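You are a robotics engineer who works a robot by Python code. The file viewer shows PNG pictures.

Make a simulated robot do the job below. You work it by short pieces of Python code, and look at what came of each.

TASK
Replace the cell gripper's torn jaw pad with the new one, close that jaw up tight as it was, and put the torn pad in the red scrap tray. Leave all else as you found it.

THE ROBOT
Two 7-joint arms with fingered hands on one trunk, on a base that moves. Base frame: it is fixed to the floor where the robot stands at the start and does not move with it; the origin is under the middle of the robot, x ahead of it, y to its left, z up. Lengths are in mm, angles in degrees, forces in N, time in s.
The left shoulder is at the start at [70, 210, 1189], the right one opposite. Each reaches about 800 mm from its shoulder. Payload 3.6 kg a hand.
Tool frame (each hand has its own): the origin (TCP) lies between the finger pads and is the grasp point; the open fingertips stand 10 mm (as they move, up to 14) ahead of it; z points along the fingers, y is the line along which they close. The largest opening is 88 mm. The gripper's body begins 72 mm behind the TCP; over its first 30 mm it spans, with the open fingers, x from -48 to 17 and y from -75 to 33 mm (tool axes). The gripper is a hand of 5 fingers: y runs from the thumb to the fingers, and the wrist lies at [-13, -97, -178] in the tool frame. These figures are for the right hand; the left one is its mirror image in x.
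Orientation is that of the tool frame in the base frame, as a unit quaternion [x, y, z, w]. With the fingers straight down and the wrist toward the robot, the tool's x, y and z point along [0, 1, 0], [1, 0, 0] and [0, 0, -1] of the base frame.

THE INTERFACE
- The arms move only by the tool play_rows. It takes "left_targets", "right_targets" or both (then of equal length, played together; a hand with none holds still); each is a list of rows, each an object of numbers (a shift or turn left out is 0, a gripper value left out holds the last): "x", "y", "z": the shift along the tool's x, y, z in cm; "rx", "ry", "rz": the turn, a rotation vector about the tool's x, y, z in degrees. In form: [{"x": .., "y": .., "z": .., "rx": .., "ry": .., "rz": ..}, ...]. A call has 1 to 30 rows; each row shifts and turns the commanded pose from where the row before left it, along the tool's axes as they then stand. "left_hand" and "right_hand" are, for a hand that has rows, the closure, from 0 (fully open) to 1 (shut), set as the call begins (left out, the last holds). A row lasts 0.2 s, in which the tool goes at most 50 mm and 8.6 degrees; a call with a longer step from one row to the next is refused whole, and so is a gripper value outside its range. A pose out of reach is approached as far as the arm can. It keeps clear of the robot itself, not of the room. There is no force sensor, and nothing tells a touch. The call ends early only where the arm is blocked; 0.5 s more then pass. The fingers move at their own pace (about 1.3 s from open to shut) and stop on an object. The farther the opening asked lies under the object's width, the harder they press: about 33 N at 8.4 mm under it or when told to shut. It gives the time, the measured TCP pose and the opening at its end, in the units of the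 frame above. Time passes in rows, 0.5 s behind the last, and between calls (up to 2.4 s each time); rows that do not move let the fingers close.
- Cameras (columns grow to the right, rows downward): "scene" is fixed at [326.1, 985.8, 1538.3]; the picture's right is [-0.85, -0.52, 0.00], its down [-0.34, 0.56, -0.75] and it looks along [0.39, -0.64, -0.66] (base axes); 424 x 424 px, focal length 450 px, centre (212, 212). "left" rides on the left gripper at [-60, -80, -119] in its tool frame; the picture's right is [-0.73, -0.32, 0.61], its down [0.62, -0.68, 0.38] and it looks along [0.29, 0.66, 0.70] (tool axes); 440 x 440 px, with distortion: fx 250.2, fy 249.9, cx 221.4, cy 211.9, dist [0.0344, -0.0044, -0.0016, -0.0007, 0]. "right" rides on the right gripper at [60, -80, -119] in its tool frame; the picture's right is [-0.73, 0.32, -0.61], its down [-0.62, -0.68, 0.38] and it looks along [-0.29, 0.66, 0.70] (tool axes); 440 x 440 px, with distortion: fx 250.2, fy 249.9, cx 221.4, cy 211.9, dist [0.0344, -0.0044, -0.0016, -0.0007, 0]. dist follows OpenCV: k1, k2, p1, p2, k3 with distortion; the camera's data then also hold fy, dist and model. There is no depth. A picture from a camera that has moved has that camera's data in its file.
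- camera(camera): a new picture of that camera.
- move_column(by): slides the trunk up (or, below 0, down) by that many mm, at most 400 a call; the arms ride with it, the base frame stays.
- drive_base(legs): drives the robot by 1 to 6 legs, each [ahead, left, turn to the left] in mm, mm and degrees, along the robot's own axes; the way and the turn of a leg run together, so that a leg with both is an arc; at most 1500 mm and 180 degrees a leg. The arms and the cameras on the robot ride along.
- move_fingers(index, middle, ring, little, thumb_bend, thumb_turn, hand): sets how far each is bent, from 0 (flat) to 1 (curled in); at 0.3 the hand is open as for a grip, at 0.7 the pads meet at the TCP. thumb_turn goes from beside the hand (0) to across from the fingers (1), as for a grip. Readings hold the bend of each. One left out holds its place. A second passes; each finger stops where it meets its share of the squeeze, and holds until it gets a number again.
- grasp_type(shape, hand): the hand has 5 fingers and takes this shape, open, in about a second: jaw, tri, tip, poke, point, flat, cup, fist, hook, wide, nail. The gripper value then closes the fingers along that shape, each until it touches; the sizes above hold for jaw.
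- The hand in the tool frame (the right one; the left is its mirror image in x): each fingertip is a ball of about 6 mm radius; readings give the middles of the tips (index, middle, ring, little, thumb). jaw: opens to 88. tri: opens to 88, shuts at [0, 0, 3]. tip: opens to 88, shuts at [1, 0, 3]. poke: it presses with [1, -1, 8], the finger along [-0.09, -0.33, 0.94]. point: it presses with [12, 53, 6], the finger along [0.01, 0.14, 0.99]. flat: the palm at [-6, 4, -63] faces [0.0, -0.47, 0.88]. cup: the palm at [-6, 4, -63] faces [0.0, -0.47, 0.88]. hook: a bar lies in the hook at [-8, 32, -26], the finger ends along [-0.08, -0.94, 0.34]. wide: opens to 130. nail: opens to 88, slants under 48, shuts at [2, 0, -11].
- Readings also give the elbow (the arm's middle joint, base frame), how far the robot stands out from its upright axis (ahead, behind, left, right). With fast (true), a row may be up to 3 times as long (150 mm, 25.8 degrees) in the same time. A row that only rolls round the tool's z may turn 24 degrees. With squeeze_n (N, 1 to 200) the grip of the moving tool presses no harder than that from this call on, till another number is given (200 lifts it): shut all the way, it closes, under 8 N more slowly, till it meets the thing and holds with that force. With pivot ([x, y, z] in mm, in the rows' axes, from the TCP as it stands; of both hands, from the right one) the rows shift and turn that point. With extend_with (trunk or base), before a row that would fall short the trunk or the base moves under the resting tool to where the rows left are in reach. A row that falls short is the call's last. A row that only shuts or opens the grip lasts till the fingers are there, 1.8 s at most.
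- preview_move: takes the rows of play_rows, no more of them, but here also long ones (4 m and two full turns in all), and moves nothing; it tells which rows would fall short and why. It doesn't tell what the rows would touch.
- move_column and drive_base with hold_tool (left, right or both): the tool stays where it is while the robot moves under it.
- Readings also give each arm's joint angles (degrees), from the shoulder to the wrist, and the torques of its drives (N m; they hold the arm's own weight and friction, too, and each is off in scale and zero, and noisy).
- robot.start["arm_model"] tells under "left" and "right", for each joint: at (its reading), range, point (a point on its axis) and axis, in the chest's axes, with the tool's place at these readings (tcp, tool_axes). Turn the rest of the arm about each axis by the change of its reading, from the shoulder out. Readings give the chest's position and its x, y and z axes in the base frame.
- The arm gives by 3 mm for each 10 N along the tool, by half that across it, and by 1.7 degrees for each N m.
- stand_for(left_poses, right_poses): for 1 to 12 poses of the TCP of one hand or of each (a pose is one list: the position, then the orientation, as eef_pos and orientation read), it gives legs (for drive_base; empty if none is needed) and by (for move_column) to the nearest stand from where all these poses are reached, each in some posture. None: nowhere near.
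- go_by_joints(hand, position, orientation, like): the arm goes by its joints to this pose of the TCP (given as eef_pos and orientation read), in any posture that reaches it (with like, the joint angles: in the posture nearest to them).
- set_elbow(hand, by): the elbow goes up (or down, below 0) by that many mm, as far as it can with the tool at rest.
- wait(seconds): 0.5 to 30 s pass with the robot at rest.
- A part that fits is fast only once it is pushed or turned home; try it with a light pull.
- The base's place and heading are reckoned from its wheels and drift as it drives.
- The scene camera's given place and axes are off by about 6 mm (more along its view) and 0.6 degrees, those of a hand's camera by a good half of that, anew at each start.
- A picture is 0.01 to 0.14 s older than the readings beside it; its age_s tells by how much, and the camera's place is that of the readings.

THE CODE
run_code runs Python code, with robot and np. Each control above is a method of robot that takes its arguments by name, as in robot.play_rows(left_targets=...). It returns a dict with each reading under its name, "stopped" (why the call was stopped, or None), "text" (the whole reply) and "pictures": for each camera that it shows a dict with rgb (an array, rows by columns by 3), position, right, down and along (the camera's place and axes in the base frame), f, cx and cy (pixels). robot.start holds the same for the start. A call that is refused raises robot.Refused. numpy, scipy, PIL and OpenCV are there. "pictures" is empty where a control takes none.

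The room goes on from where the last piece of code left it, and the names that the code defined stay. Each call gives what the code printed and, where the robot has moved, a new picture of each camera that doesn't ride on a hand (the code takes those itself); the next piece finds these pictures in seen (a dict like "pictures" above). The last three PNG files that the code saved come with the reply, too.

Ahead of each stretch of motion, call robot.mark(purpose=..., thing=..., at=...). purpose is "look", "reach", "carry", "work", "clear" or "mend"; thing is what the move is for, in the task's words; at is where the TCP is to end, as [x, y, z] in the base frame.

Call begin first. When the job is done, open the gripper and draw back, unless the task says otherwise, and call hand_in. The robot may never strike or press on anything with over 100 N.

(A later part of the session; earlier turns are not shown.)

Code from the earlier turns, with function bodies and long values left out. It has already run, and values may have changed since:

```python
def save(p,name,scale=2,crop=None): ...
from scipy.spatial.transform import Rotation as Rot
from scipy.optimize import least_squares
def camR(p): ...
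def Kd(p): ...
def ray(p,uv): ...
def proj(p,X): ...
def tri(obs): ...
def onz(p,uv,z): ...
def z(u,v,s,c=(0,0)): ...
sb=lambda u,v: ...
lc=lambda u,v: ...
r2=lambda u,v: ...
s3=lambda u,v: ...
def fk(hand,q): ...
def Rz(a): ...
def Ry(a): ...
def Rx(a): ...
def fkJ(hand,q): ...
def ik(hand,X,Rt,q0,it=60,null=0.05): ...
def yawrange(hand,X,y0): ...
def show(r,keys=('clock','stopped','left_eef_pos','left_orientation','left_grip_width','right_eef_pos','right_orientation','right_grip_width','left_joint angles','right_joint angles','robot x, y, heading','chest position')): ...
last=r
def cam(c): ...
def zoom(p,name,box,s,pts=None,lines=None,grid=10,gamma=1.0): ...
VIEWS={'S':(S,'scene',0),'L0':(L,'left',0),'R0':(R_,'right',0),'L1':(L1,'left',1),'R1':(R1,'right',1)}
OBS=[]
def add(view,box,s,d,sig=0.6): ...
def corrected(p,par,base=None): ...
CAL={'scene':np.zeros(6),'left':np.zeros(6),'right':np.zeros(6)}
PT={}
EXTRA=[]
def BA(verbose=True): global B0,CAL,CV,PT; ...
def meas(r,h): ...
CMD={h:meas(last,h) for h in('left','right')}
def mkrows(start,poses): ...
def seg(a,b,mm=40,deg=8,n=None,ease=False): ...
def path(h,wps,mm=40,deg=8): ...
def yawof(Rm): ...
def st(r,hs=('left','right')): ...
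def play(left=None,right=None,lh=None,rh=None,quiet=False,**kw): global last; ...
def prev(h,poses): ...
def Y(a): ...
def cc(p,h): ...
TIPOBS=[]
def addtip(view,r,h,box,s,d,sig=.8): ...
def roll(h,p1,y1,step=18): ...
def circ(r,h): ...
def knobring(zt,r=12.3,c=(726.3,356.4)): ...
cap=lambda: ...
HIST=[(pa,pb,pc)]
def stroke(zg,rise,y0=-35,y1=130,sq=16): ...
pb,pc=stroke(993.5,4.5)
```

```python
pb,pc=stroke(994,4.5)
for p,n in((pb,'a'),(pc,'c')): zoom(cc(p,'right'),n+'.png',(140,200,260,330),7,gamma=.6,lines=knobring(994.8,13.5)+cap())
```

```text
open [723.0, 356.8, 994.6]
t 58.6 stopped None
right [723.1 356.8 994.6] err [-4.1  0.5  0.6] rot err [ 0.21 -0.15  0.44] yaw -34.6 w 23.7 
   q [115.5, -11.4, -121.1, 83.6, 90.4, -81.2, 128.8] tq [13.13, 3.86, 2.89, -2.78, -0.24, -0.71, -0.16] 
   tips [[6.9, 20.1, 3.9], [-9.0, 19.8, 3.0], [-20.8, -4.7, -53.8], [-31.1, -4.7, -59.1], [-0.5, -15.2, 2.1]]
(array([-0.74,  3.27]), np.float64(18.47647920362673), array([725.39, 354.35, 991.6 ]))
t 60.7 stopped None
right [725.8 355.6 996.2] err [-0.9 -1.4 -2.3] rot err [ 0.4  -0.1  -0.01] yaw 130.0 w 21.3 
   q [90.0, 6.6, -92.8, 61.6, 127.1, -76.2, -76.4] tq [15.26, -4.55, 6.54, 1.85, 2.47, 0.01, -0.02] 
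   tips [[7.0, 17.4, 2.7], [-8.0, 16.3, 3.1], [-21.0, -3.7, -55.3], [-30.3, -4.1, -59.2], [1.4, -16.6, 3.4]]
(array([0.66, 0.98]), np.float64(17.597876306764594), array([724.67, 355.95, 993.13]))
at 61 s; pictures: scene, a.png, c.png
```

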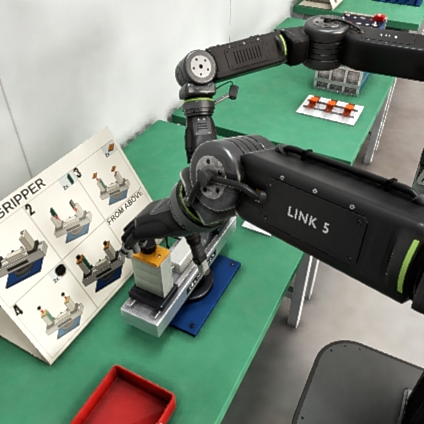

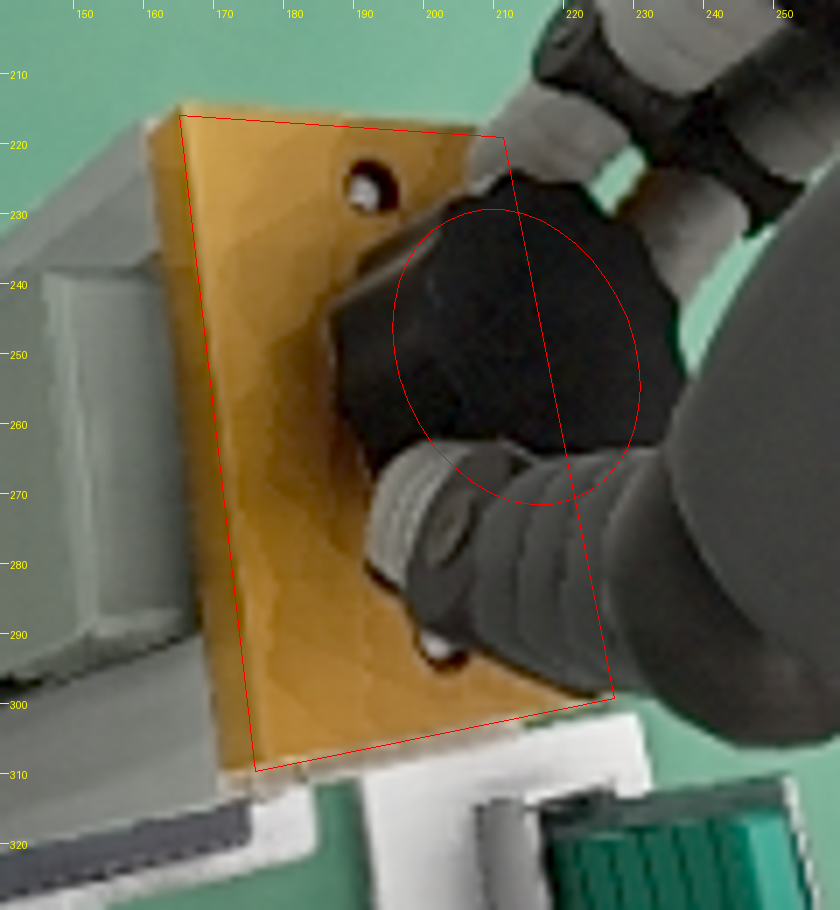

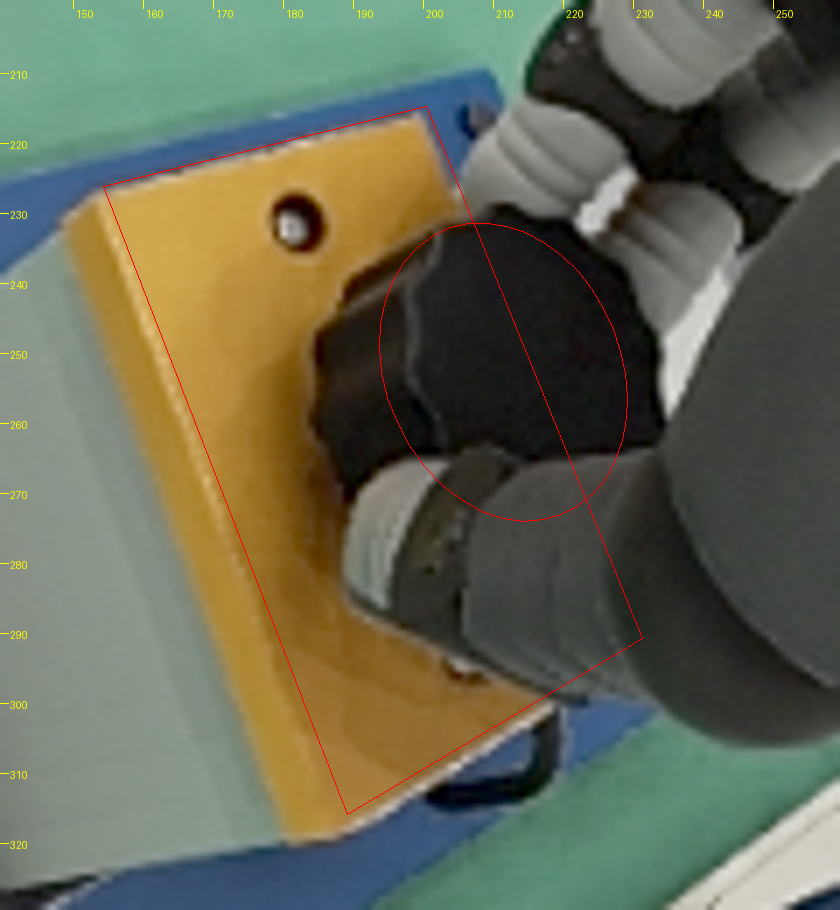

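```python
TOT=1155;zg=994.3
for i in range(2):
    pb,pc=stroke(zg,4.5,y0=-30);TOT+=160;zg+=.45
    tq=last['right_joint torques']
    if tq[2]<5.0 or tq[4]<1.6 or last['stopped']: print('free?');break
print(TOT)
for p,n in((pb,'a'),(pc,'c')): zoom(cc(p,'right'),n+'.png',(140,200,260,330),7,gamma=.6,lines=knobring(994.8,13.5)+cap())
```

```text
open [724.6, 355.8, 995.9]
t 66.4 stopped None
right [724.4 355.8 995.6] err [-2.8 -0.5  1.3] rot err [ 0.16 -0.04  0.26] yaw -29.7 w 23.7 
   q [114.2, -8.9, -119.0, 85.9, 86.1, -81.0, 126.0] tq [12.05, 1.95, 3.55, -2.47, -0.14, -0.1, -0.13] 
   tips [[7.0, 19.6, 2.7], [-6.8, 17.8, 2.5], [-21.7, -6.1, -51.4], [-30.2, -7.6, -56.5], [-0.7, -16.9, 2.6]]
(array([2.34, 1.52]), np.float64(18.670002287967026), array([726.88, 357.09, 993.01]))
t 68.7 stopped None
right [727.6 356.6 997.8] err [ 0.9 -0.4 -1. ] rot err [ 0.77 -0.45  0.24] yaw 130.2 w 21.1 
   q [90.4, 6.6, -93.4, 61.8, 127.8, -75.7, -77.0] tq [16.61, -3.42, 6.13, 1.22, 2.36, -0.14, -0.01] 
   tips [[6.7, 17.1, 3.4], [-6.5, 16.3, 2.9], [-20.4, -3.4, -55.7], [-31.2, -4.8, -58.6], [2.2, -18.0, 2.4]]
(array([ 1.11, -0.02]), np.float64(18.010564055534452), array([726.79, 355.9 , 994.88]))
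open [725.0, 357.8, 997.0]
t 74.7 stopped None
right [722.5 356.9 996.6] err [-4.7   0.6   1.85] rot err [ 0.06 -0.1   0.26] yaw -29.7 w 25.3 
   q [113.9, -9.2, -118.7, 85.7, 85.8, -81.5, 126.0] tq [12.47, 3.26, 3.02, -2.94, -0.45, -0.28, -0.11] 
   tips [[6.7, 21.5, 3.1], [-7.5, 19.5, 3.1], [-21.5, -5.8, -50.2], [-30.6, -6.6, -55.6], [0.2, -15.0, 2.0]]
(array([1.99, 3.51]), np.float64(18.596103617089486), array([726.54, 356.89, 993.87]))
t 76.9 stopped None
right [726.6 353.7 999.3] err [-0.1  -3.3   0.05] rot err [ 0.29 -0.14  0.13] yaw 130.1 w 22.2 
   q [89.8, 6.6, -92.2, 61.8, 126.5, -76.6, -76.2] tq [15.85, -5.48, 6.85, 2.31, 3.01, -0.04, -0.01] 
   tips [[6.4, 16.8, 3.0], [-7.4, 17.3, 1.9], [-21.1, -4.1, -54.9], [-30.9, -5.1, -59.6], [1.0, -16.9, 2.7]]
(array([-1.09,  0.72]), np.float64(17.741557715692643), array([726.98, 354.97, 996.77]))
1475
at 77 s; pictures: scene, a.png, c.png
```

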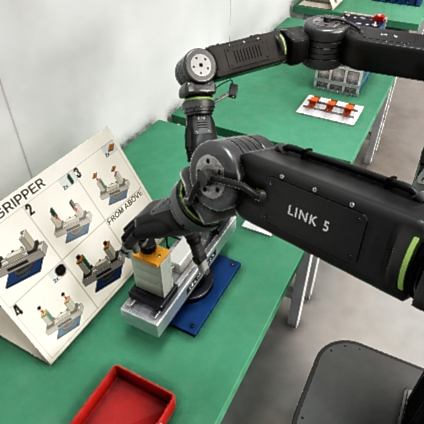

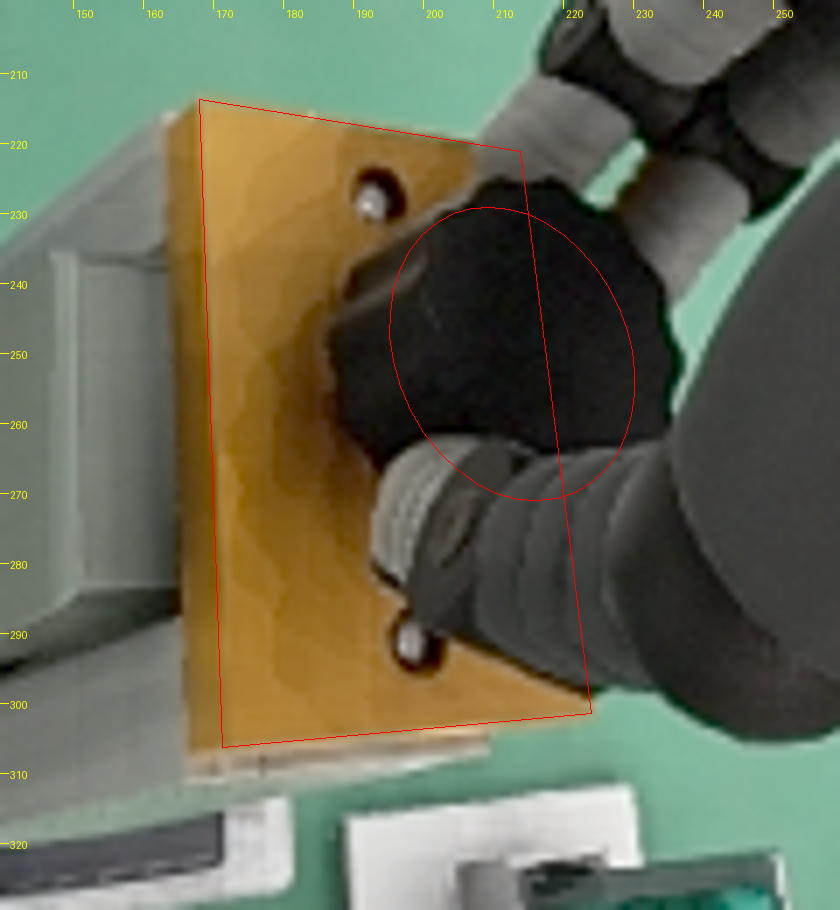

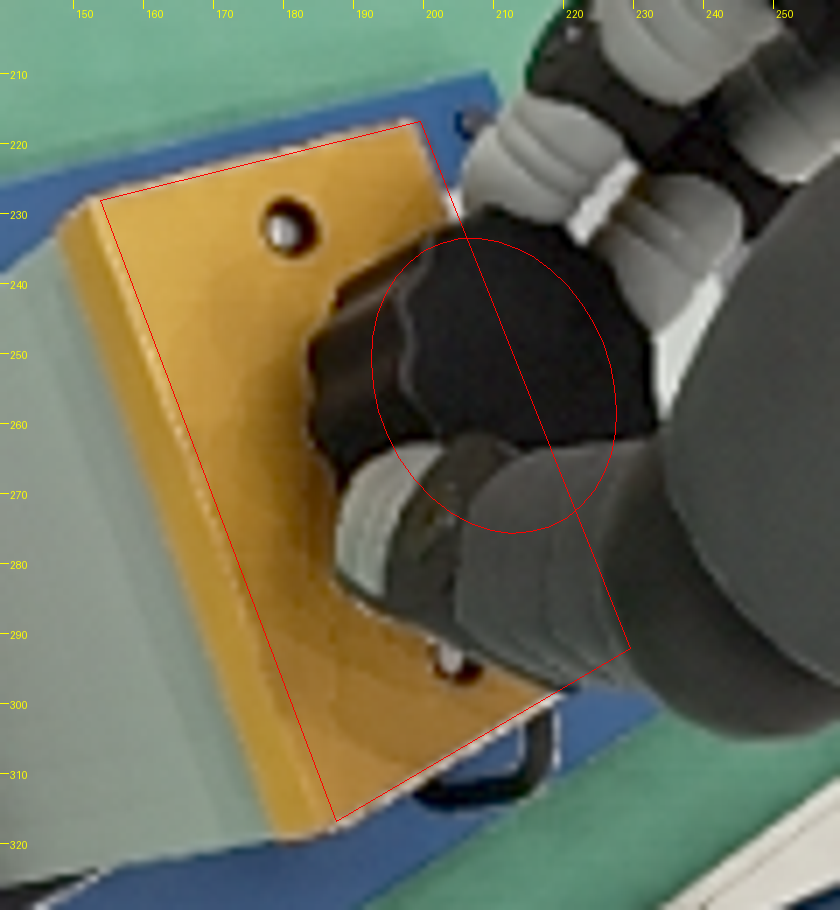

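```python
zg=994.2
for i in range(2):
    pb,pc=stroke(zg,4.5,y0=-30);TOT+=160;zg+=.45
    tq=last['right_joint torques']
    if tq[2]<5.0 or tq[4]<1.6 or last['stopped']: print('free?');break
print(TOT)
for p,n in((pb,'a'),(pc,'c')): zoom(cc(p,'right'),n+'.png',(140,200,260,330),7,gamma=.6,lines=knobring(994.8,13.5)+cap())
```

```text
open [721.3, 356.9, 995.2]
t 83.5 stopped None
right [721.5 356.3 996.4] err [-5.7  0.   2.2] rot err [ 0.11 -0.2   0.  ] yaw -30.0 w 23.7 
   q [114.0, -9.2, -119.1, 86.1, 85.9, -81.2, 126.6] tq [12.56, 2.39, 3.7, -3.14, -0.6, 0.03, -0.07] 
   tips [[7.7, 20.8, 3.4], [-7.7, 20.4, 3.1], [-20.8, -6.1, -51.0], [-29.6, -7.2, -57.0], [-0.6, -14.1, 1.8]]
(array([0.43, 4.09]), np.float64(18.221363111084894), array([725.27, 354.63, 993.64]))
t 86.3 stopped None
right [ 722.   358.3 1001.7] err [-4.7  1.3  3. ] rot err [ 0.24  0.33 -0.01] yaw 130.0 w 23.1 
   q [90.7, 6.0, -93.4, 61.2, 128.2, -76.3, -76.2] tq [14.36, -0.56, 4.22, -0.62, 0.62, -0.09, -0.19] 
   tips [[6.8, 21.3, 4.3], [-6.6, 19.8, 2.9], [-21.4, -4.3, -55.1], [-30.8, -4.2, -58.6], [-0.6, -14.1, 1.8]]
(array([1.97, 3.84]), np.float64(18.11933810126013), array([718.01, 359.99, 998.73]))
free?
1635
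at 86 s; pictures: scene, a.png, c.png
```

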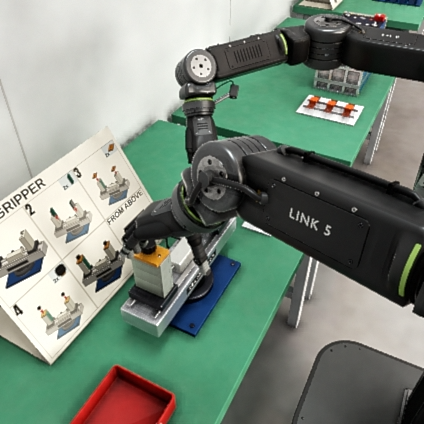

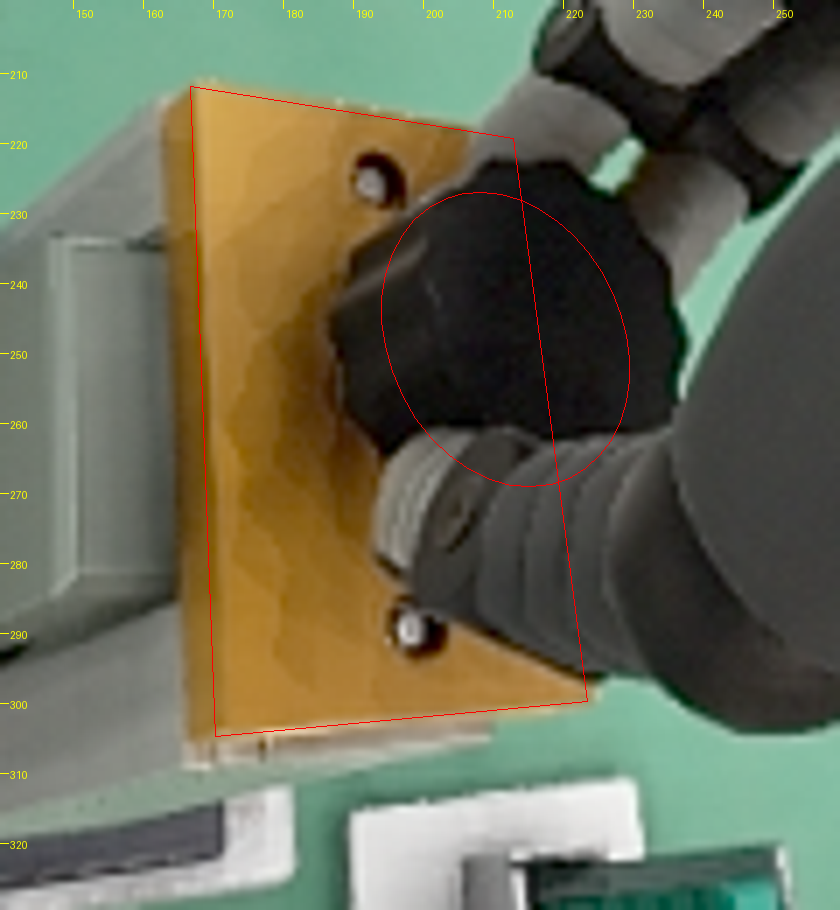

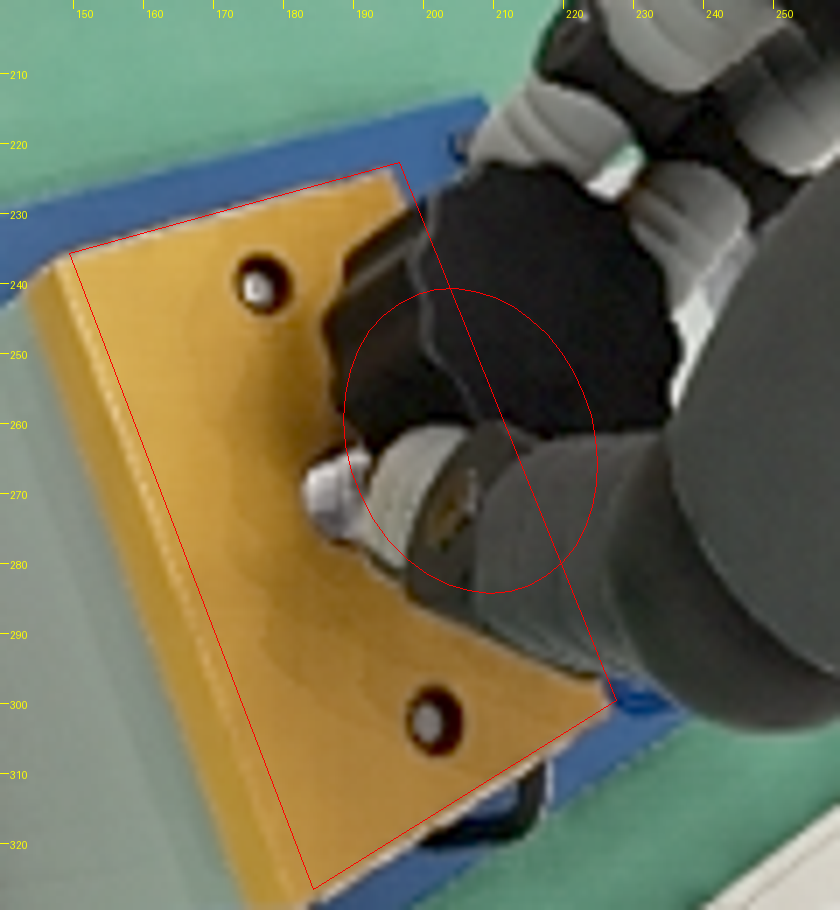

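```python
from scipy.interpolate import PchipInterpolator
def sync(h,r=None,rot=False):
    p,Rm=meas(r or last,h);CMD[h]=(p,Rm if rot else CMD[h][1])
def flow(h,pts,Rend=None,mm=42,deg=8,rspan=(0,1),start=None):
    a=start or CMD[h];Pw=np.array([a[0]]+[np.array(p,float) for p in pts]);Rend=a[1] if Rend is None else Rend
    s=np.r_[0,np.cumsum(np.linalg.norm(np.diff(Pw,axis=0),axis=1))];f=PchipInterpolator(s/s[-1],Pw)
    rv=Rot.from_matrix(a[1].T@Rend).as_rotvec()
    for n in range(2,31):
        t=np.arange(n+1)/n;t=0.6*t+0.4*(3*t**2-2*t**3)
        X=f(t);w=np.clip((t-rspan[0])/(rspan[1]-rspan[0]),0,1)
        if np.linalg.norm(np.diff(X,axis=0),axis=1).max()<=mm and np.diff(w).max()*np.degrees(np.linalg.norm(rv))<=deg:break
    return [(X[k],a[1]@Rot.from_rotvec(rv*w[k]).as_matrix()) for k in range(1,n+1)]
sync('right')
KB=np.array([630,60,783.5])
ps=flow('right',[(718,345,1020),(685,225,985),(636,80,865),KB+[0,0,18]],Y(45))
print(len(ps));prev('right',ps)
robot.mark(purpose='carry',thing="knob",at=KB.tolist())
r=play(right=ps)
R5=cam('right');save(R5,'r.png',2.5)
```

```text
13
every row is in reach
right fingertips at the last pose, as now bent (base frame): [[642.0, 79.0, 796.0], [650.0, 68.0, 797.0], [644.0, 42.0, 855.0], [651.0, 35.0, 859.0], [622.0, 49.0, 798.0]]
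t 89.4 stopped None
right [632.2  57.6 802.6] err [ 2.2 -2.4  1.1] rot err [0.24 0.27 0.08] yaw 45.1 w 23.1 
   q [70.3, 70.5, -112.2, 122.5, 33.2, -27.9, 40.1] tq [6.76, 2.06, 3.38, 1.91, -0.03, 0.25, -0.12] 
   tips [[8.5, 20.6, 3.5], [-7.3, 17.4, 2.0], [-21.4, -4.3, -55.1], [-30.8, -4.2, -58.6], [1.1, -13.7, 1.5]]
at 89 s; pictures: scene, r.png
```

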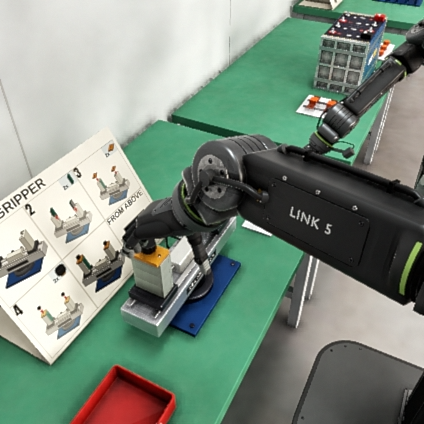

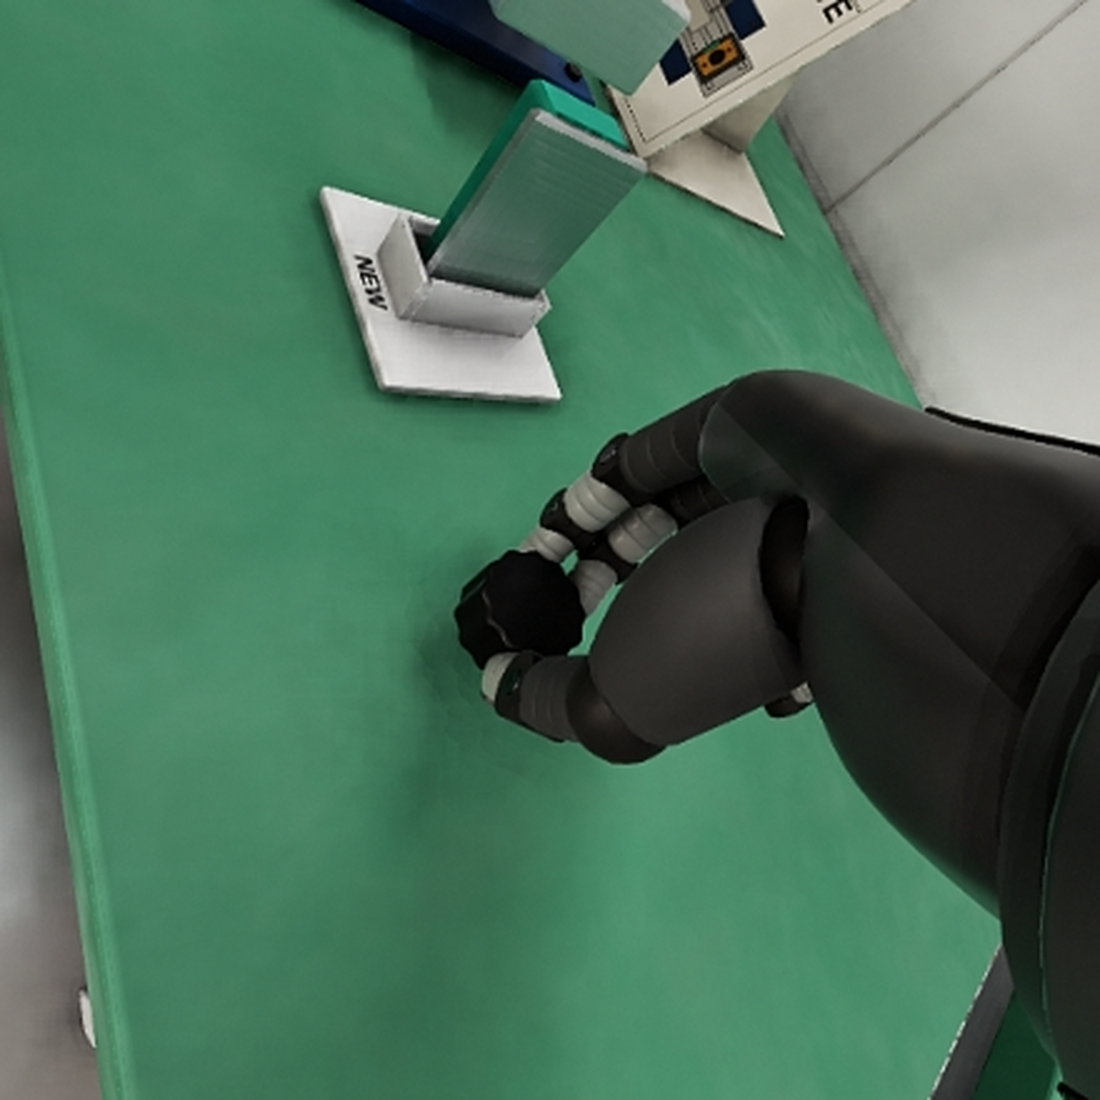

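```python
zoom(cc(R5,'right'),'a.png',(120,20,280,170),7,gamma=.8,pts=np.array(list(PT.values())))
```

```text
at 89 s; pictures: a.png
```

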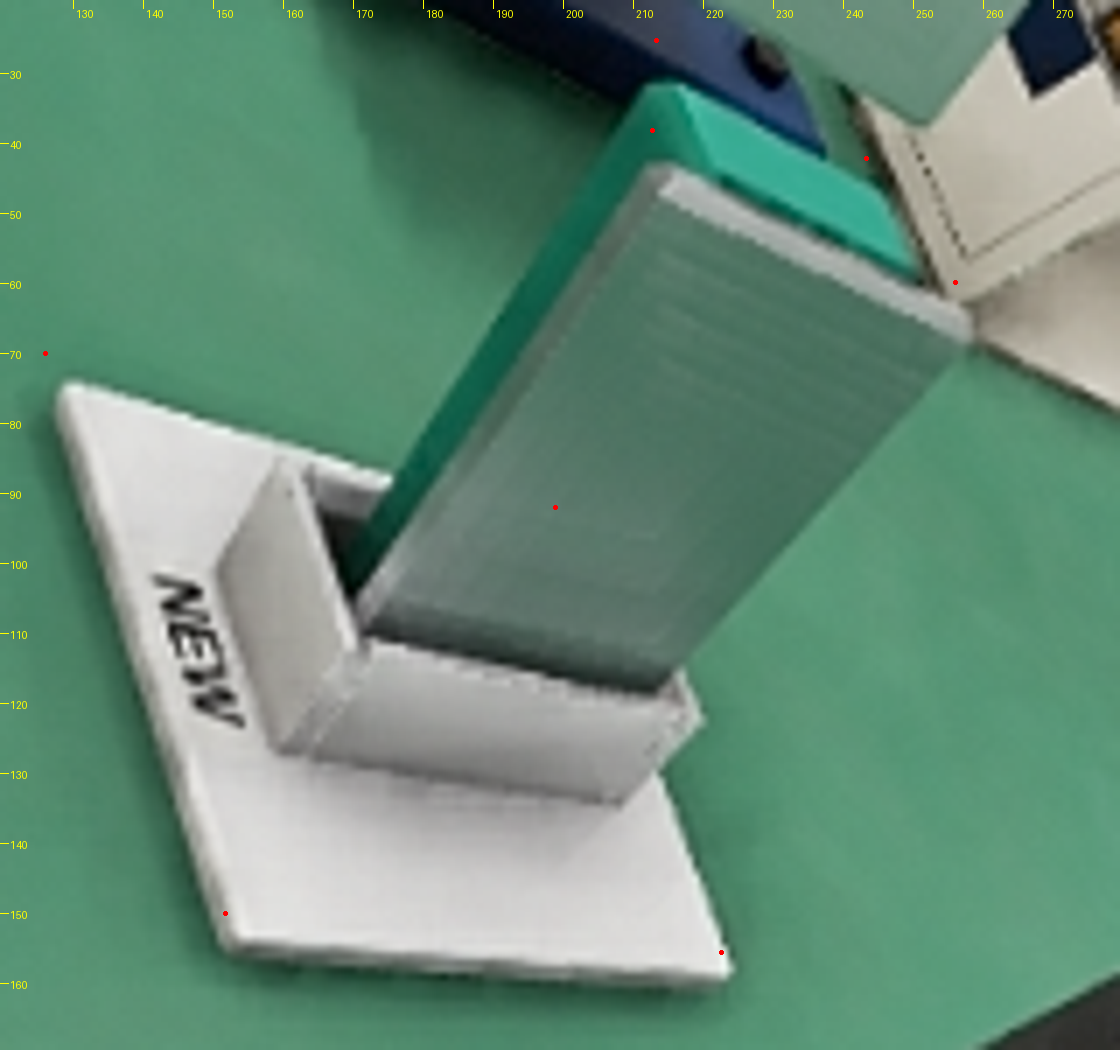

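```python
VIEWS['R5']=(R5,'right',1)
add('R5',(120,20),7,dict(wNp=(68,381),wNm=(233,936),wFm=(735,968),plN=(664,182),plF=(973,327),nrN=(672,81),nrF=(872,186)))
import inspect
VS=np.array([.9,.9,.9,.2,.2,.2])
def BA(verbose=True):
    global CAL,PT,B0,CV
    from collections import Counter
    from scipy.sparse import lil_matrix
    cnt=Counter(o[1] for o in OBS);names=[n for n in cnt if cnt[n]>=2];obs=[o for o in OBS if cnt[o[1]]>=2]
    vn=[v for v in VIEWS if VIEWS[v][1]!='scene']
    X0=[PT[n] if n in PT else tri([(VIEWS[o[0]][0],o[2]) for o in obs if o[1]==n])[0] for n in names]
    ix={n:i for i,n in enumerate(names)};o0=24+6*len(vn)
    byv={v:[o for o in obs if o[0]==v] for v in VIEWS}
    def cams(x):
        cal={'scene':x[0:6],'left':x[6:12],'right':x[12:18]};b=x[18:24];out={}
        for v,(p,c,st_) in VIEWS.items():
            par=cal[c]+(x[24+6*vn.index(v):30+6*vn.index(v)] if c!='scene' else 0)
            out[v]=corrected(p,par,b if st_==0 else None)
        return cal,b,out
    def f(x):
        cal,b,cv=cams(x);X=x[o0:].reshape(-1,3);res=[]
        for v,ol in byv.items():
            if ol: res.append(((proj(cv[v],X[[ix[o[1]] for o in ol]])-np.array([o[2] for o in ol]))/np.array([[o[3]] for o in ol])).ravel())
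        res+= [x[0:6]/[5,5,8,.5,.5,.5],x[6:12]/[2,2,3,.3,.3,.3],x[12:18]/[2,2,3,.3,.3,.3],b/[5,5,.5,.05,.05,.5],x[24:o0]/np.tile(VS,len(vn))]
        for g in EXTRA: res.append(np.atleast_1d(g(lambda n:X[ix[n]],cal,cv)))
        return np.concatenate(res)
    s=least_squares(f,np.r_[CAL['scene'],CAL['left'],CAL['right'],B0,np.zeros(o0-24),np.ravel(X0)],loss='soft_l1',f_scale=2,max_nfev=15)
    CAL,B0,CV=cams(s.x);PT=dict(zip(names,s.x[o0:].reshape(-1,3)))
    if verbose:
        print('cost',s.cost,len(s.fun),CAL,B0)
        for i,v in enumerate(vn): print(v,s.x[24+6*i:30+6*i])
        for o in obs:
            e=proj(CV[o[0]],PT[o[1]])[0]-o[2]
            if np.linalg.norm(e)>1.2: print('  res',o[0],o[1],e)
    return s
# fingertips are rigid with the camera: they bind the mount only
EXTRA[1]=lambda G,cal,cv:np.concatenate([(proj(corrected(VIEWS[v][0],cal[VIEWS[v][1]]),X)[0]-uv)/sg for v,X,uv,sg in TIPOBS])
s=BA()
for n in ['knob','cFI','cFO','cNI','cNO','pinN','pinF','rubF','rubN','jbNI','jbNO','jbFO','plF','plN','nrF','nrN','wNp','wNm','wFm','wFp','cardBL','blueR']: print(n,PT[n])
```

```text
cost 44.53100031218792 365 {'scene': array([-2.95, -3.3 , -5.43,  0.04, -0.16, -0.  ]), 'left': array([-0.16,  2.67,  2.07, -0.05,  0.  , -0.18]), 'right': array([ 1.77,  2.87, -0.93,  0.13, -0.22, -0.24])} [ 1.06  0.99  0.08 -0.01 -0.    0.04]
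L0 [-0.23  0.28  0.11 -0.03 -0.01 -0.09]
R0 [ 0.37  0.18 -0.02 -0.02  0.1  -0.05]
L1 [0.2  0.18 0.07 0.   0.01 0.01]
R1 [-0.57 -0.25 -0.2   0.04 -0.07  0.02]
R2 [-0.04 -0.35 -0.05  0.04 -0.04  0.02]
R3 [ 1.5   0.94  0.36 -0.08 -0.05 -0.04]
R4 [ 0.21  1.83  0.19 -0.15  0.17  0.04]
R5 [-0.25 -0.47 -0.4   0.09 -0.11 -0.08]
  res L0 knob [0.38 1.25]
  res L0 cNI [-1.08  0.8 ]
  res R2 rubN [-1.12  0.53]
  res R3 rubN [ 1.22 -0.93]
knob [726.54 355.96 994.7 ]
cFI [755.32 378.12 974.27]
cFO [757.67 339.51 974.5 ]
cNI [695.85 374.66 974.26]
cNO [698.66 335.26 974.37]
pinN [704.75 355.32 974.23]
pinF [748.9  357.88 973.94]
rubF [741.51 388.19 963.74]
rubN [708.58 385.62 965.33]
jbNI [693.63 374.55 877.62]
jbNO [695.54 342.44 878.27]
jbFO [758.95 345.39 879.  ]
plF [690.36 190.79 846.61]
plN [645.42 187.98 846.46]
nrF [681.71 206.08 846.87]
nrN [650.95 202.77 847.22]
wNp [624.89 233.68 766.62]
wNm [629.76 154.65 766.56]
wFm [709.22 160.14 766.76]
wFp [704.43 238.65 766.61]
cardBL [828.49 765.23 765.71]
blueR [642.2  355.89 770.6 ]
at 89 s; pictures: none, as the robot has not moved
```

```python
p0=CMD['right'][0].copy();Rr=CMD['right'][1]
r=play(right=[(p0-[0,0,d],Rr) for d in(10,16,20,22.5)])
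R6=cam('right');zoom(cc(R6,'right'),'a.png',(140,190,280,330),6,gamma=.6)
```

```text
t 90.6 stopped None
right [631.   59.5 779.2] err [ 1.  -0.5  0.2] rot err [0.15 0.06 0.33] yaw 45.3 w 23.1 
   q [65.7, 68.2, -110.8, 118.9, 28.4, -26.0, 43.1] tq [6.34, 2.56, 3.05, 1.43, -0.06, 0.31, -0.11] 
   tips [[8.5, 20.6, 3.5], [-6.7, 17.8, 2.2], [-21.4, -4.3, -55.1], [-30.8, -4.2, -58.6], [0.1, -14.2, 2.3]]
at 91 s; pictures: scene, a.png
```

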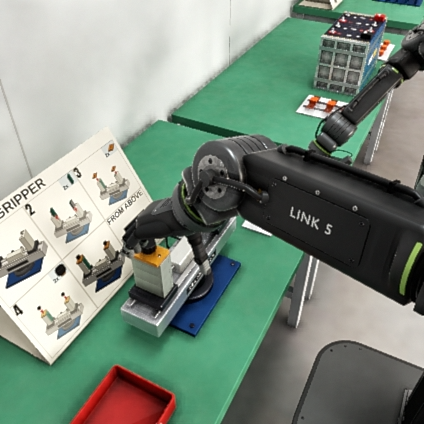

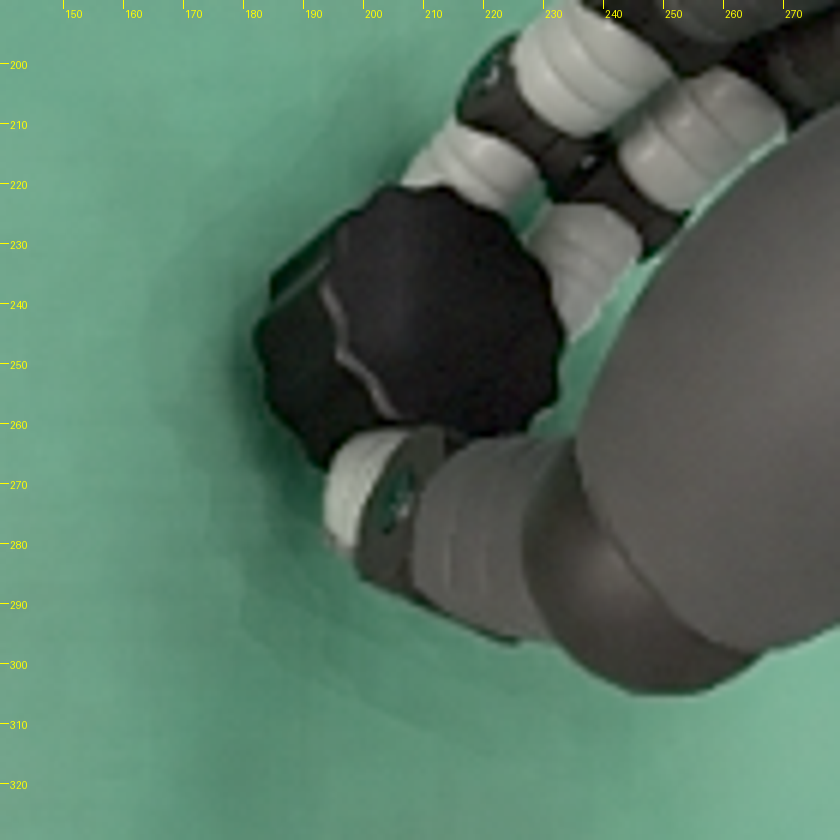

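```python
p0=CMD['right'][0].copy()
r=play(right=[(p0-[0,0,d],Rr) for d in(1.7,3.2)])
R6b=cam('right');zoom(cc(R6b,'right'),'a.png',(140,190,280,330),6,gamma=.6)
```

```text
t 91.3 stopped None
right [632.2  59.9 777.8] err [ 2.2 -0.1  2. ] rot err [ 0.21 -0.09  0.33] yaw 45.3 w 23.1 
   q [65.3, 68.1, -110.6, 118.5, 28.0, -25.7, 43.3] tq [4.92, 2.19, 1.65, 1.01, 0.12, 0.04, -0.15] 
   tips [[6.8, 20.4, 3.1], [-7.6, 17.3, 2.5], [-21.4, -4.3, -55.1], [-30.8, -4.2, -58.6], [0.1, -14.2, 2.3]]
at 91 s; pictures: scene, a.png
```

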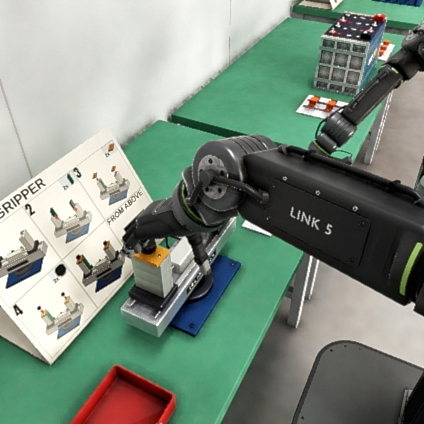

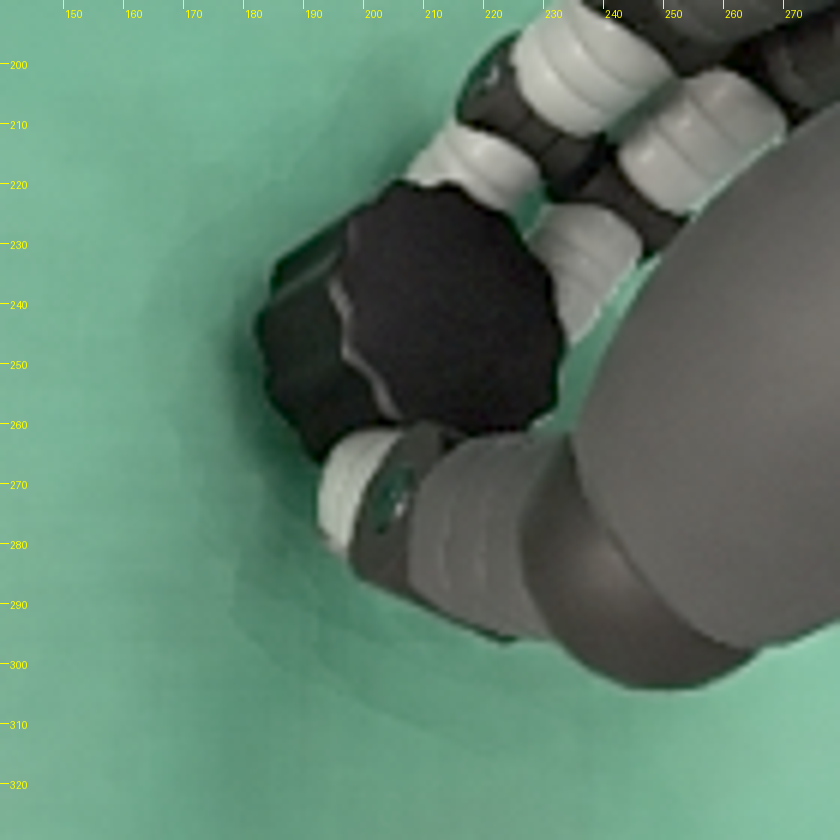

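```python
KNOBREL=(circ(last,'right'),meas(last,'right'))
print(KNOBREL)
robot.mark(purpose='clear',thing="knob",at=[632,60,800])
p0=CMD['right'][0].copy()
r=play(right=[(p0+[0,0,1.5],Rr)]*3,rh=0.5,quiet=True)
R7=cam('right');zoom(cc(R7,'right'),'a.png',(140,190,280,330),6,gamma=.6);r7=r
C=np.array([726.8,356.7,974.3]);JY=3.7
robot.mark(purpose='reach',thing="orange cap of the jaw",at=C.tolist())
ps=flow('right',[p0+[0,0,35],(645,85,880),(690,220,990),(720,325,1016),C+[0,0,26]],Y(90+JY),rspan=(.15,.9))
r=play(right=ps,rh=0.38)
R8=cam('right');r8=r;zoom(cc(R8,'right'),'b.png',(110,190,270,350),6,gamma=.7,lines=cap(),pts=[meas(last,'right')[0]+meas(last,'right')[1]@np.array(t) for t in last['right_fingertips']])
```

```text
((array([2.97, 3.19]), np.float64(17.628128096594946), array([632.34,  64.27, 775.18])), (array([632.2,  59.9, 777.8]), array([[-0.71,  0.7 ,  0.  ],
       [ 0.7 ,  0.71,  0.  ],
       [ 0.  ,  0.  , -1.  ]])))
t 95.9 stopped None
right [725.4 355.2 997.6] err [-1.4 -1.5 -2.7] rot err [ 0.   -0.11  0.08] yaw 93.8 w 52.9 
   q [94.3, 17.0, -97.9, 83.3, 113.1, -50.7, -31.6] tq [14.37, 0.48, 4.61, -0.43, 0.26, 0.37, -0.08] 
   tips [[7.2, 32.5, 3.8], [-7.2, 33.1, 3.0], [-21.0, -6.2, -47.4], [-30.7, -5.9, -52.4], [0.3, -34.5, 1.7]]
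at 96 s; pictures: scene, a.png, b.png
```

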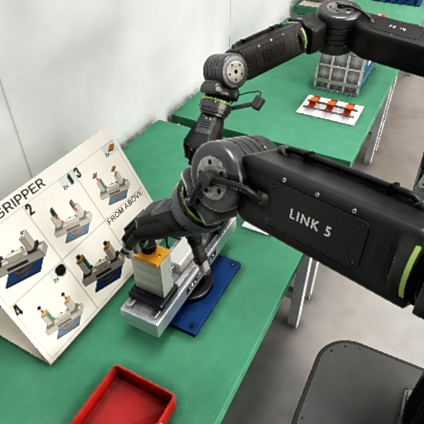

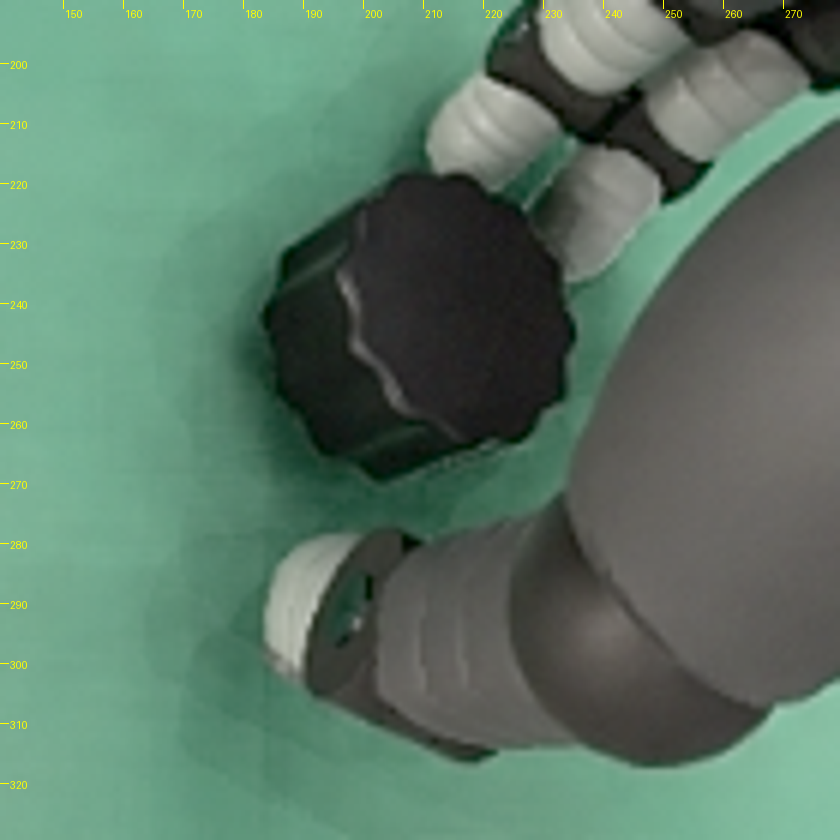

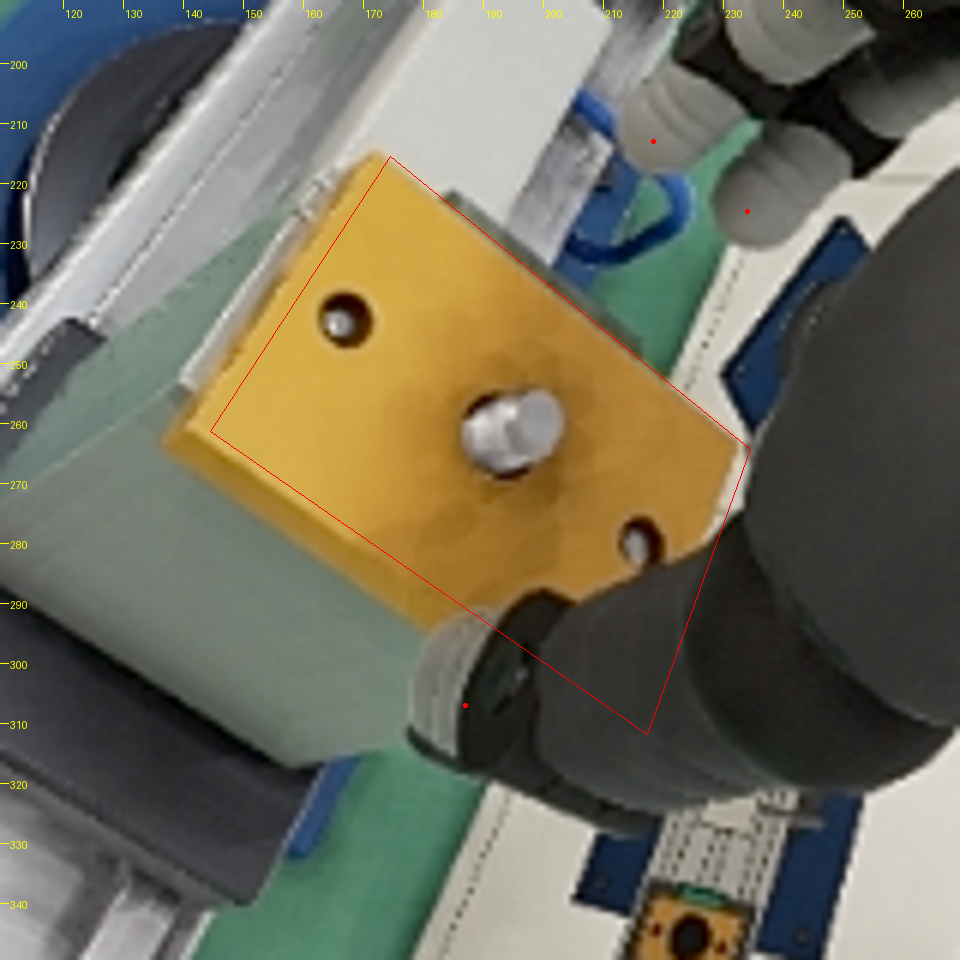

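```python
def register(p,r,h,box,s,d,sp=2.0,sr=.3,sig=.5,pts=None):
    """true tool pose in the fitted world, from known points"""
    pts=pts or PT
    pc=cc(p,h);tp,tR=meas(r,h);cR=camR(pc);cp=pc['position']
    X=np.array([pts[n] for n in d]);uv=np.array([z(*d[n],s,box) for n in d])
    def mk(x):
        dR=Rot.from_rotvec(np.radians(x[3:])).as_matrix();q=dict(pc);q['position']=tp+x[:3]+dR@(cp-tp);q['right'],q['down'],q['along']=(dR@cR).T;return q,dR
    f=lambda x:np.r_[((proj(mk(x)[0],X)-uv)/sig).ravel(),x[:3]/sp,x[3:]/sr]
    so=least_squares(f,np.zeros(6));q,dR=mk(so.x)
    print('shift',so.x,'res',(proj(q,X)-uv).round(1).tolist());return q,tp+so.x[:3],dR@tR
PT['cC']=(PT['pinN']+PT['pinF'])/2
q8,tp,tR=register(R8,r8,'right',(110,190),6,dict(cNI=(378,151),cNO=(186,428),cFI=(740,443),pinN=(345,320),pinF=(640,543),cC=(503,436),jbFO=(300,768)))
print(tp,yawof(tR),PT['cC'])
def onvert(p,uv,xy):
    o,v=ray(p,uv);t=np.dot(np.array(xy[:2])-o[:2],v[:2])/np.dot(v[:2],v[:2]);return o+t*v
zz=lambda u,v:z(u,v,6,(110,190))
print('stud top',onvert(q8,zz(538,420),PT['cC']),'cap bottom',onvert(q8,zz(160,443),PT['cNO']))
print('cap bottom R3',onvert(CV['R3'],z(313,315,6,(110,170)),PT['cFI']),onvert(CV['R4'],z(230,375,6,(110,170)),PT['cNO']),onvert(CV['R4'],z(430,915,6,(110,170)),PT['cFO']))
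```

```text
shift [ 1.97  0.88 -0.34 -0.11  0.31 -0.13] res [[-0.5, -0.2], [0.9, -0.2], [0.2, 0.2], [0.1, -0.1], [0.2, 0.4], [-0.7, 0.1], [-0.4, -0.2]]
[727.37 356.08 997.26] 93.65539987002825 [726.83 356.6  974.08]
stud top [726.95 356.53 982.1 ] cap bottom [698.33 335.37 966.5 ]
cap bottom R3 [755.55 378.32 967.56] [698.49 335.18 966.02] [757.92 339.44 965.21]
at 96 s; pictures: none, as the robot has not moved
```

```python
Rr=CMD['right'][1];p0=CMD['right'][0].copy();d=np.array([726.8,356.6,974.9])-tp
r=play(right=[(p0+d*k,Rr) for k in(.5,.85,1)])
r=play(right=[CMD['right']],rh=1.0,squeeze_n=16)
R9=cam('right');r9=r;zoom(cc(R9,'right'),'b.png',(130,170,290,330),6,gamma=.7,lines=cap(),pts=[meas(last,'right')[0]+meas(last,'right')[1]@np.array(t) for t in last['right_fingertips']])
```

```text
t 97.0 stopped None
right [727.8 355.6 975.1] err [ 1.57 -1.62 -2.84] rot err [ 0.01 -0.23  0.08] yaw 93.8 w 52.9 
   q [91.8, 16.6, -98.5, 82.6, 111.5, -49.2, -32.4] tq [13.44, -0.49, 4.76, -0.7, 0.34, 0.33, -0.15] 
   tips [[7.2, 32.5, 3.8], [-7.2, 33.1, 3.0], [-21.0, -6.2, -47.4], [-30.7, -5.9, -52.4], [0.3, -34.5, 1.7]]
t 98.6 stopped None
right [727.8 355.7 975.1] err [ 1.57 -1.52 -2.84] rot err [ 0.01 -0.23  0.08] yaw 93.8 w 32.8 
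   q [91.8, 16.6, -98.5, 82.6, 111.5, -49.2, -32.4] tq [13.74, -0.38, 4.69, -0.53, 0.34, 0.3, -0.15] 
   tips [[7.7, 23.5, 4.2], [-8.1, 22.9, 3.1], [-21.1, -6.1, -50.5], [-30.0, -7.4, -55.7], [0.3, -23.7, 2.7]]
at 99 s; pictures: scene, b.png
```

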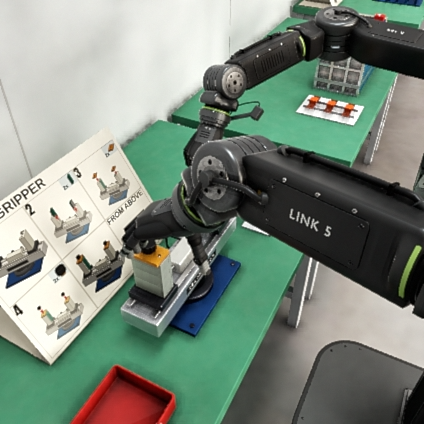

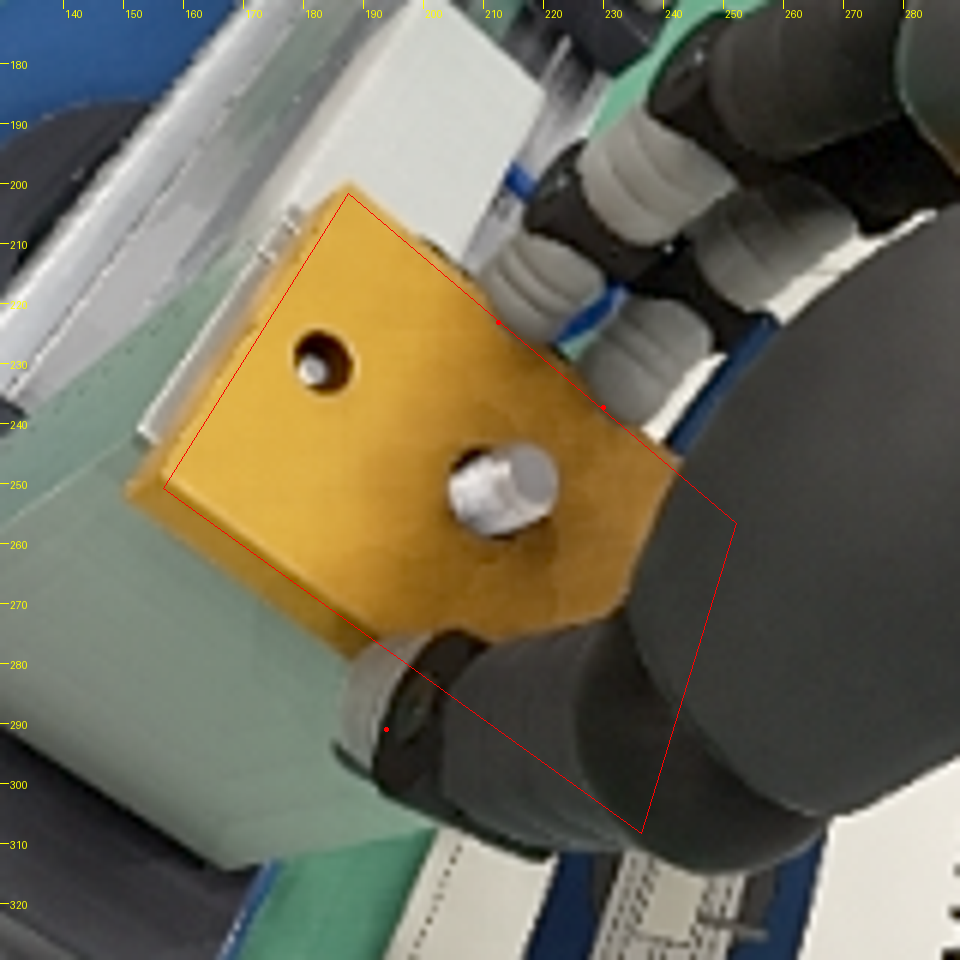

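```python
robot.mark(purpose='carry',thing="orange cap of the jaw",at=[727,356,1005])
p0=CMD['right'][0].copy();CAPGRIP=(p0.copy(),meas(r9,'right'))
r=play(right=[(p0+[0,0,d],Rr) for d in(3,8,14,21,30)])
R10=cam('right');r10=r;zoom(cc(R10,'right'),'b.png',(110,170,290,350),6,gamma=.7)
```

```text
t 100.1 stopped None
right [ 726.6  356.1 1007.2] err [ 0.37 -1.12 -0.74] rot err [ 0.01 -0.23  0.08] yaw 93.8 w 32.4 
   q [94.4, 16.9, -96.3, 83.1, 112.6, -52.2, -30.9] tq [14.36, 0.6, 5.29, -0.55, 0.42, 0.27, -0.1] 
   tips [[7.1, 24.0, 4.3], [-6.8, 22.8, 2.6], [-21.4, -4.7, -54.2], [-31.6, -5.5, -59.8], [0.3, -23.7, 2.7]]
at 100 s; pictures: scene, b.png
```

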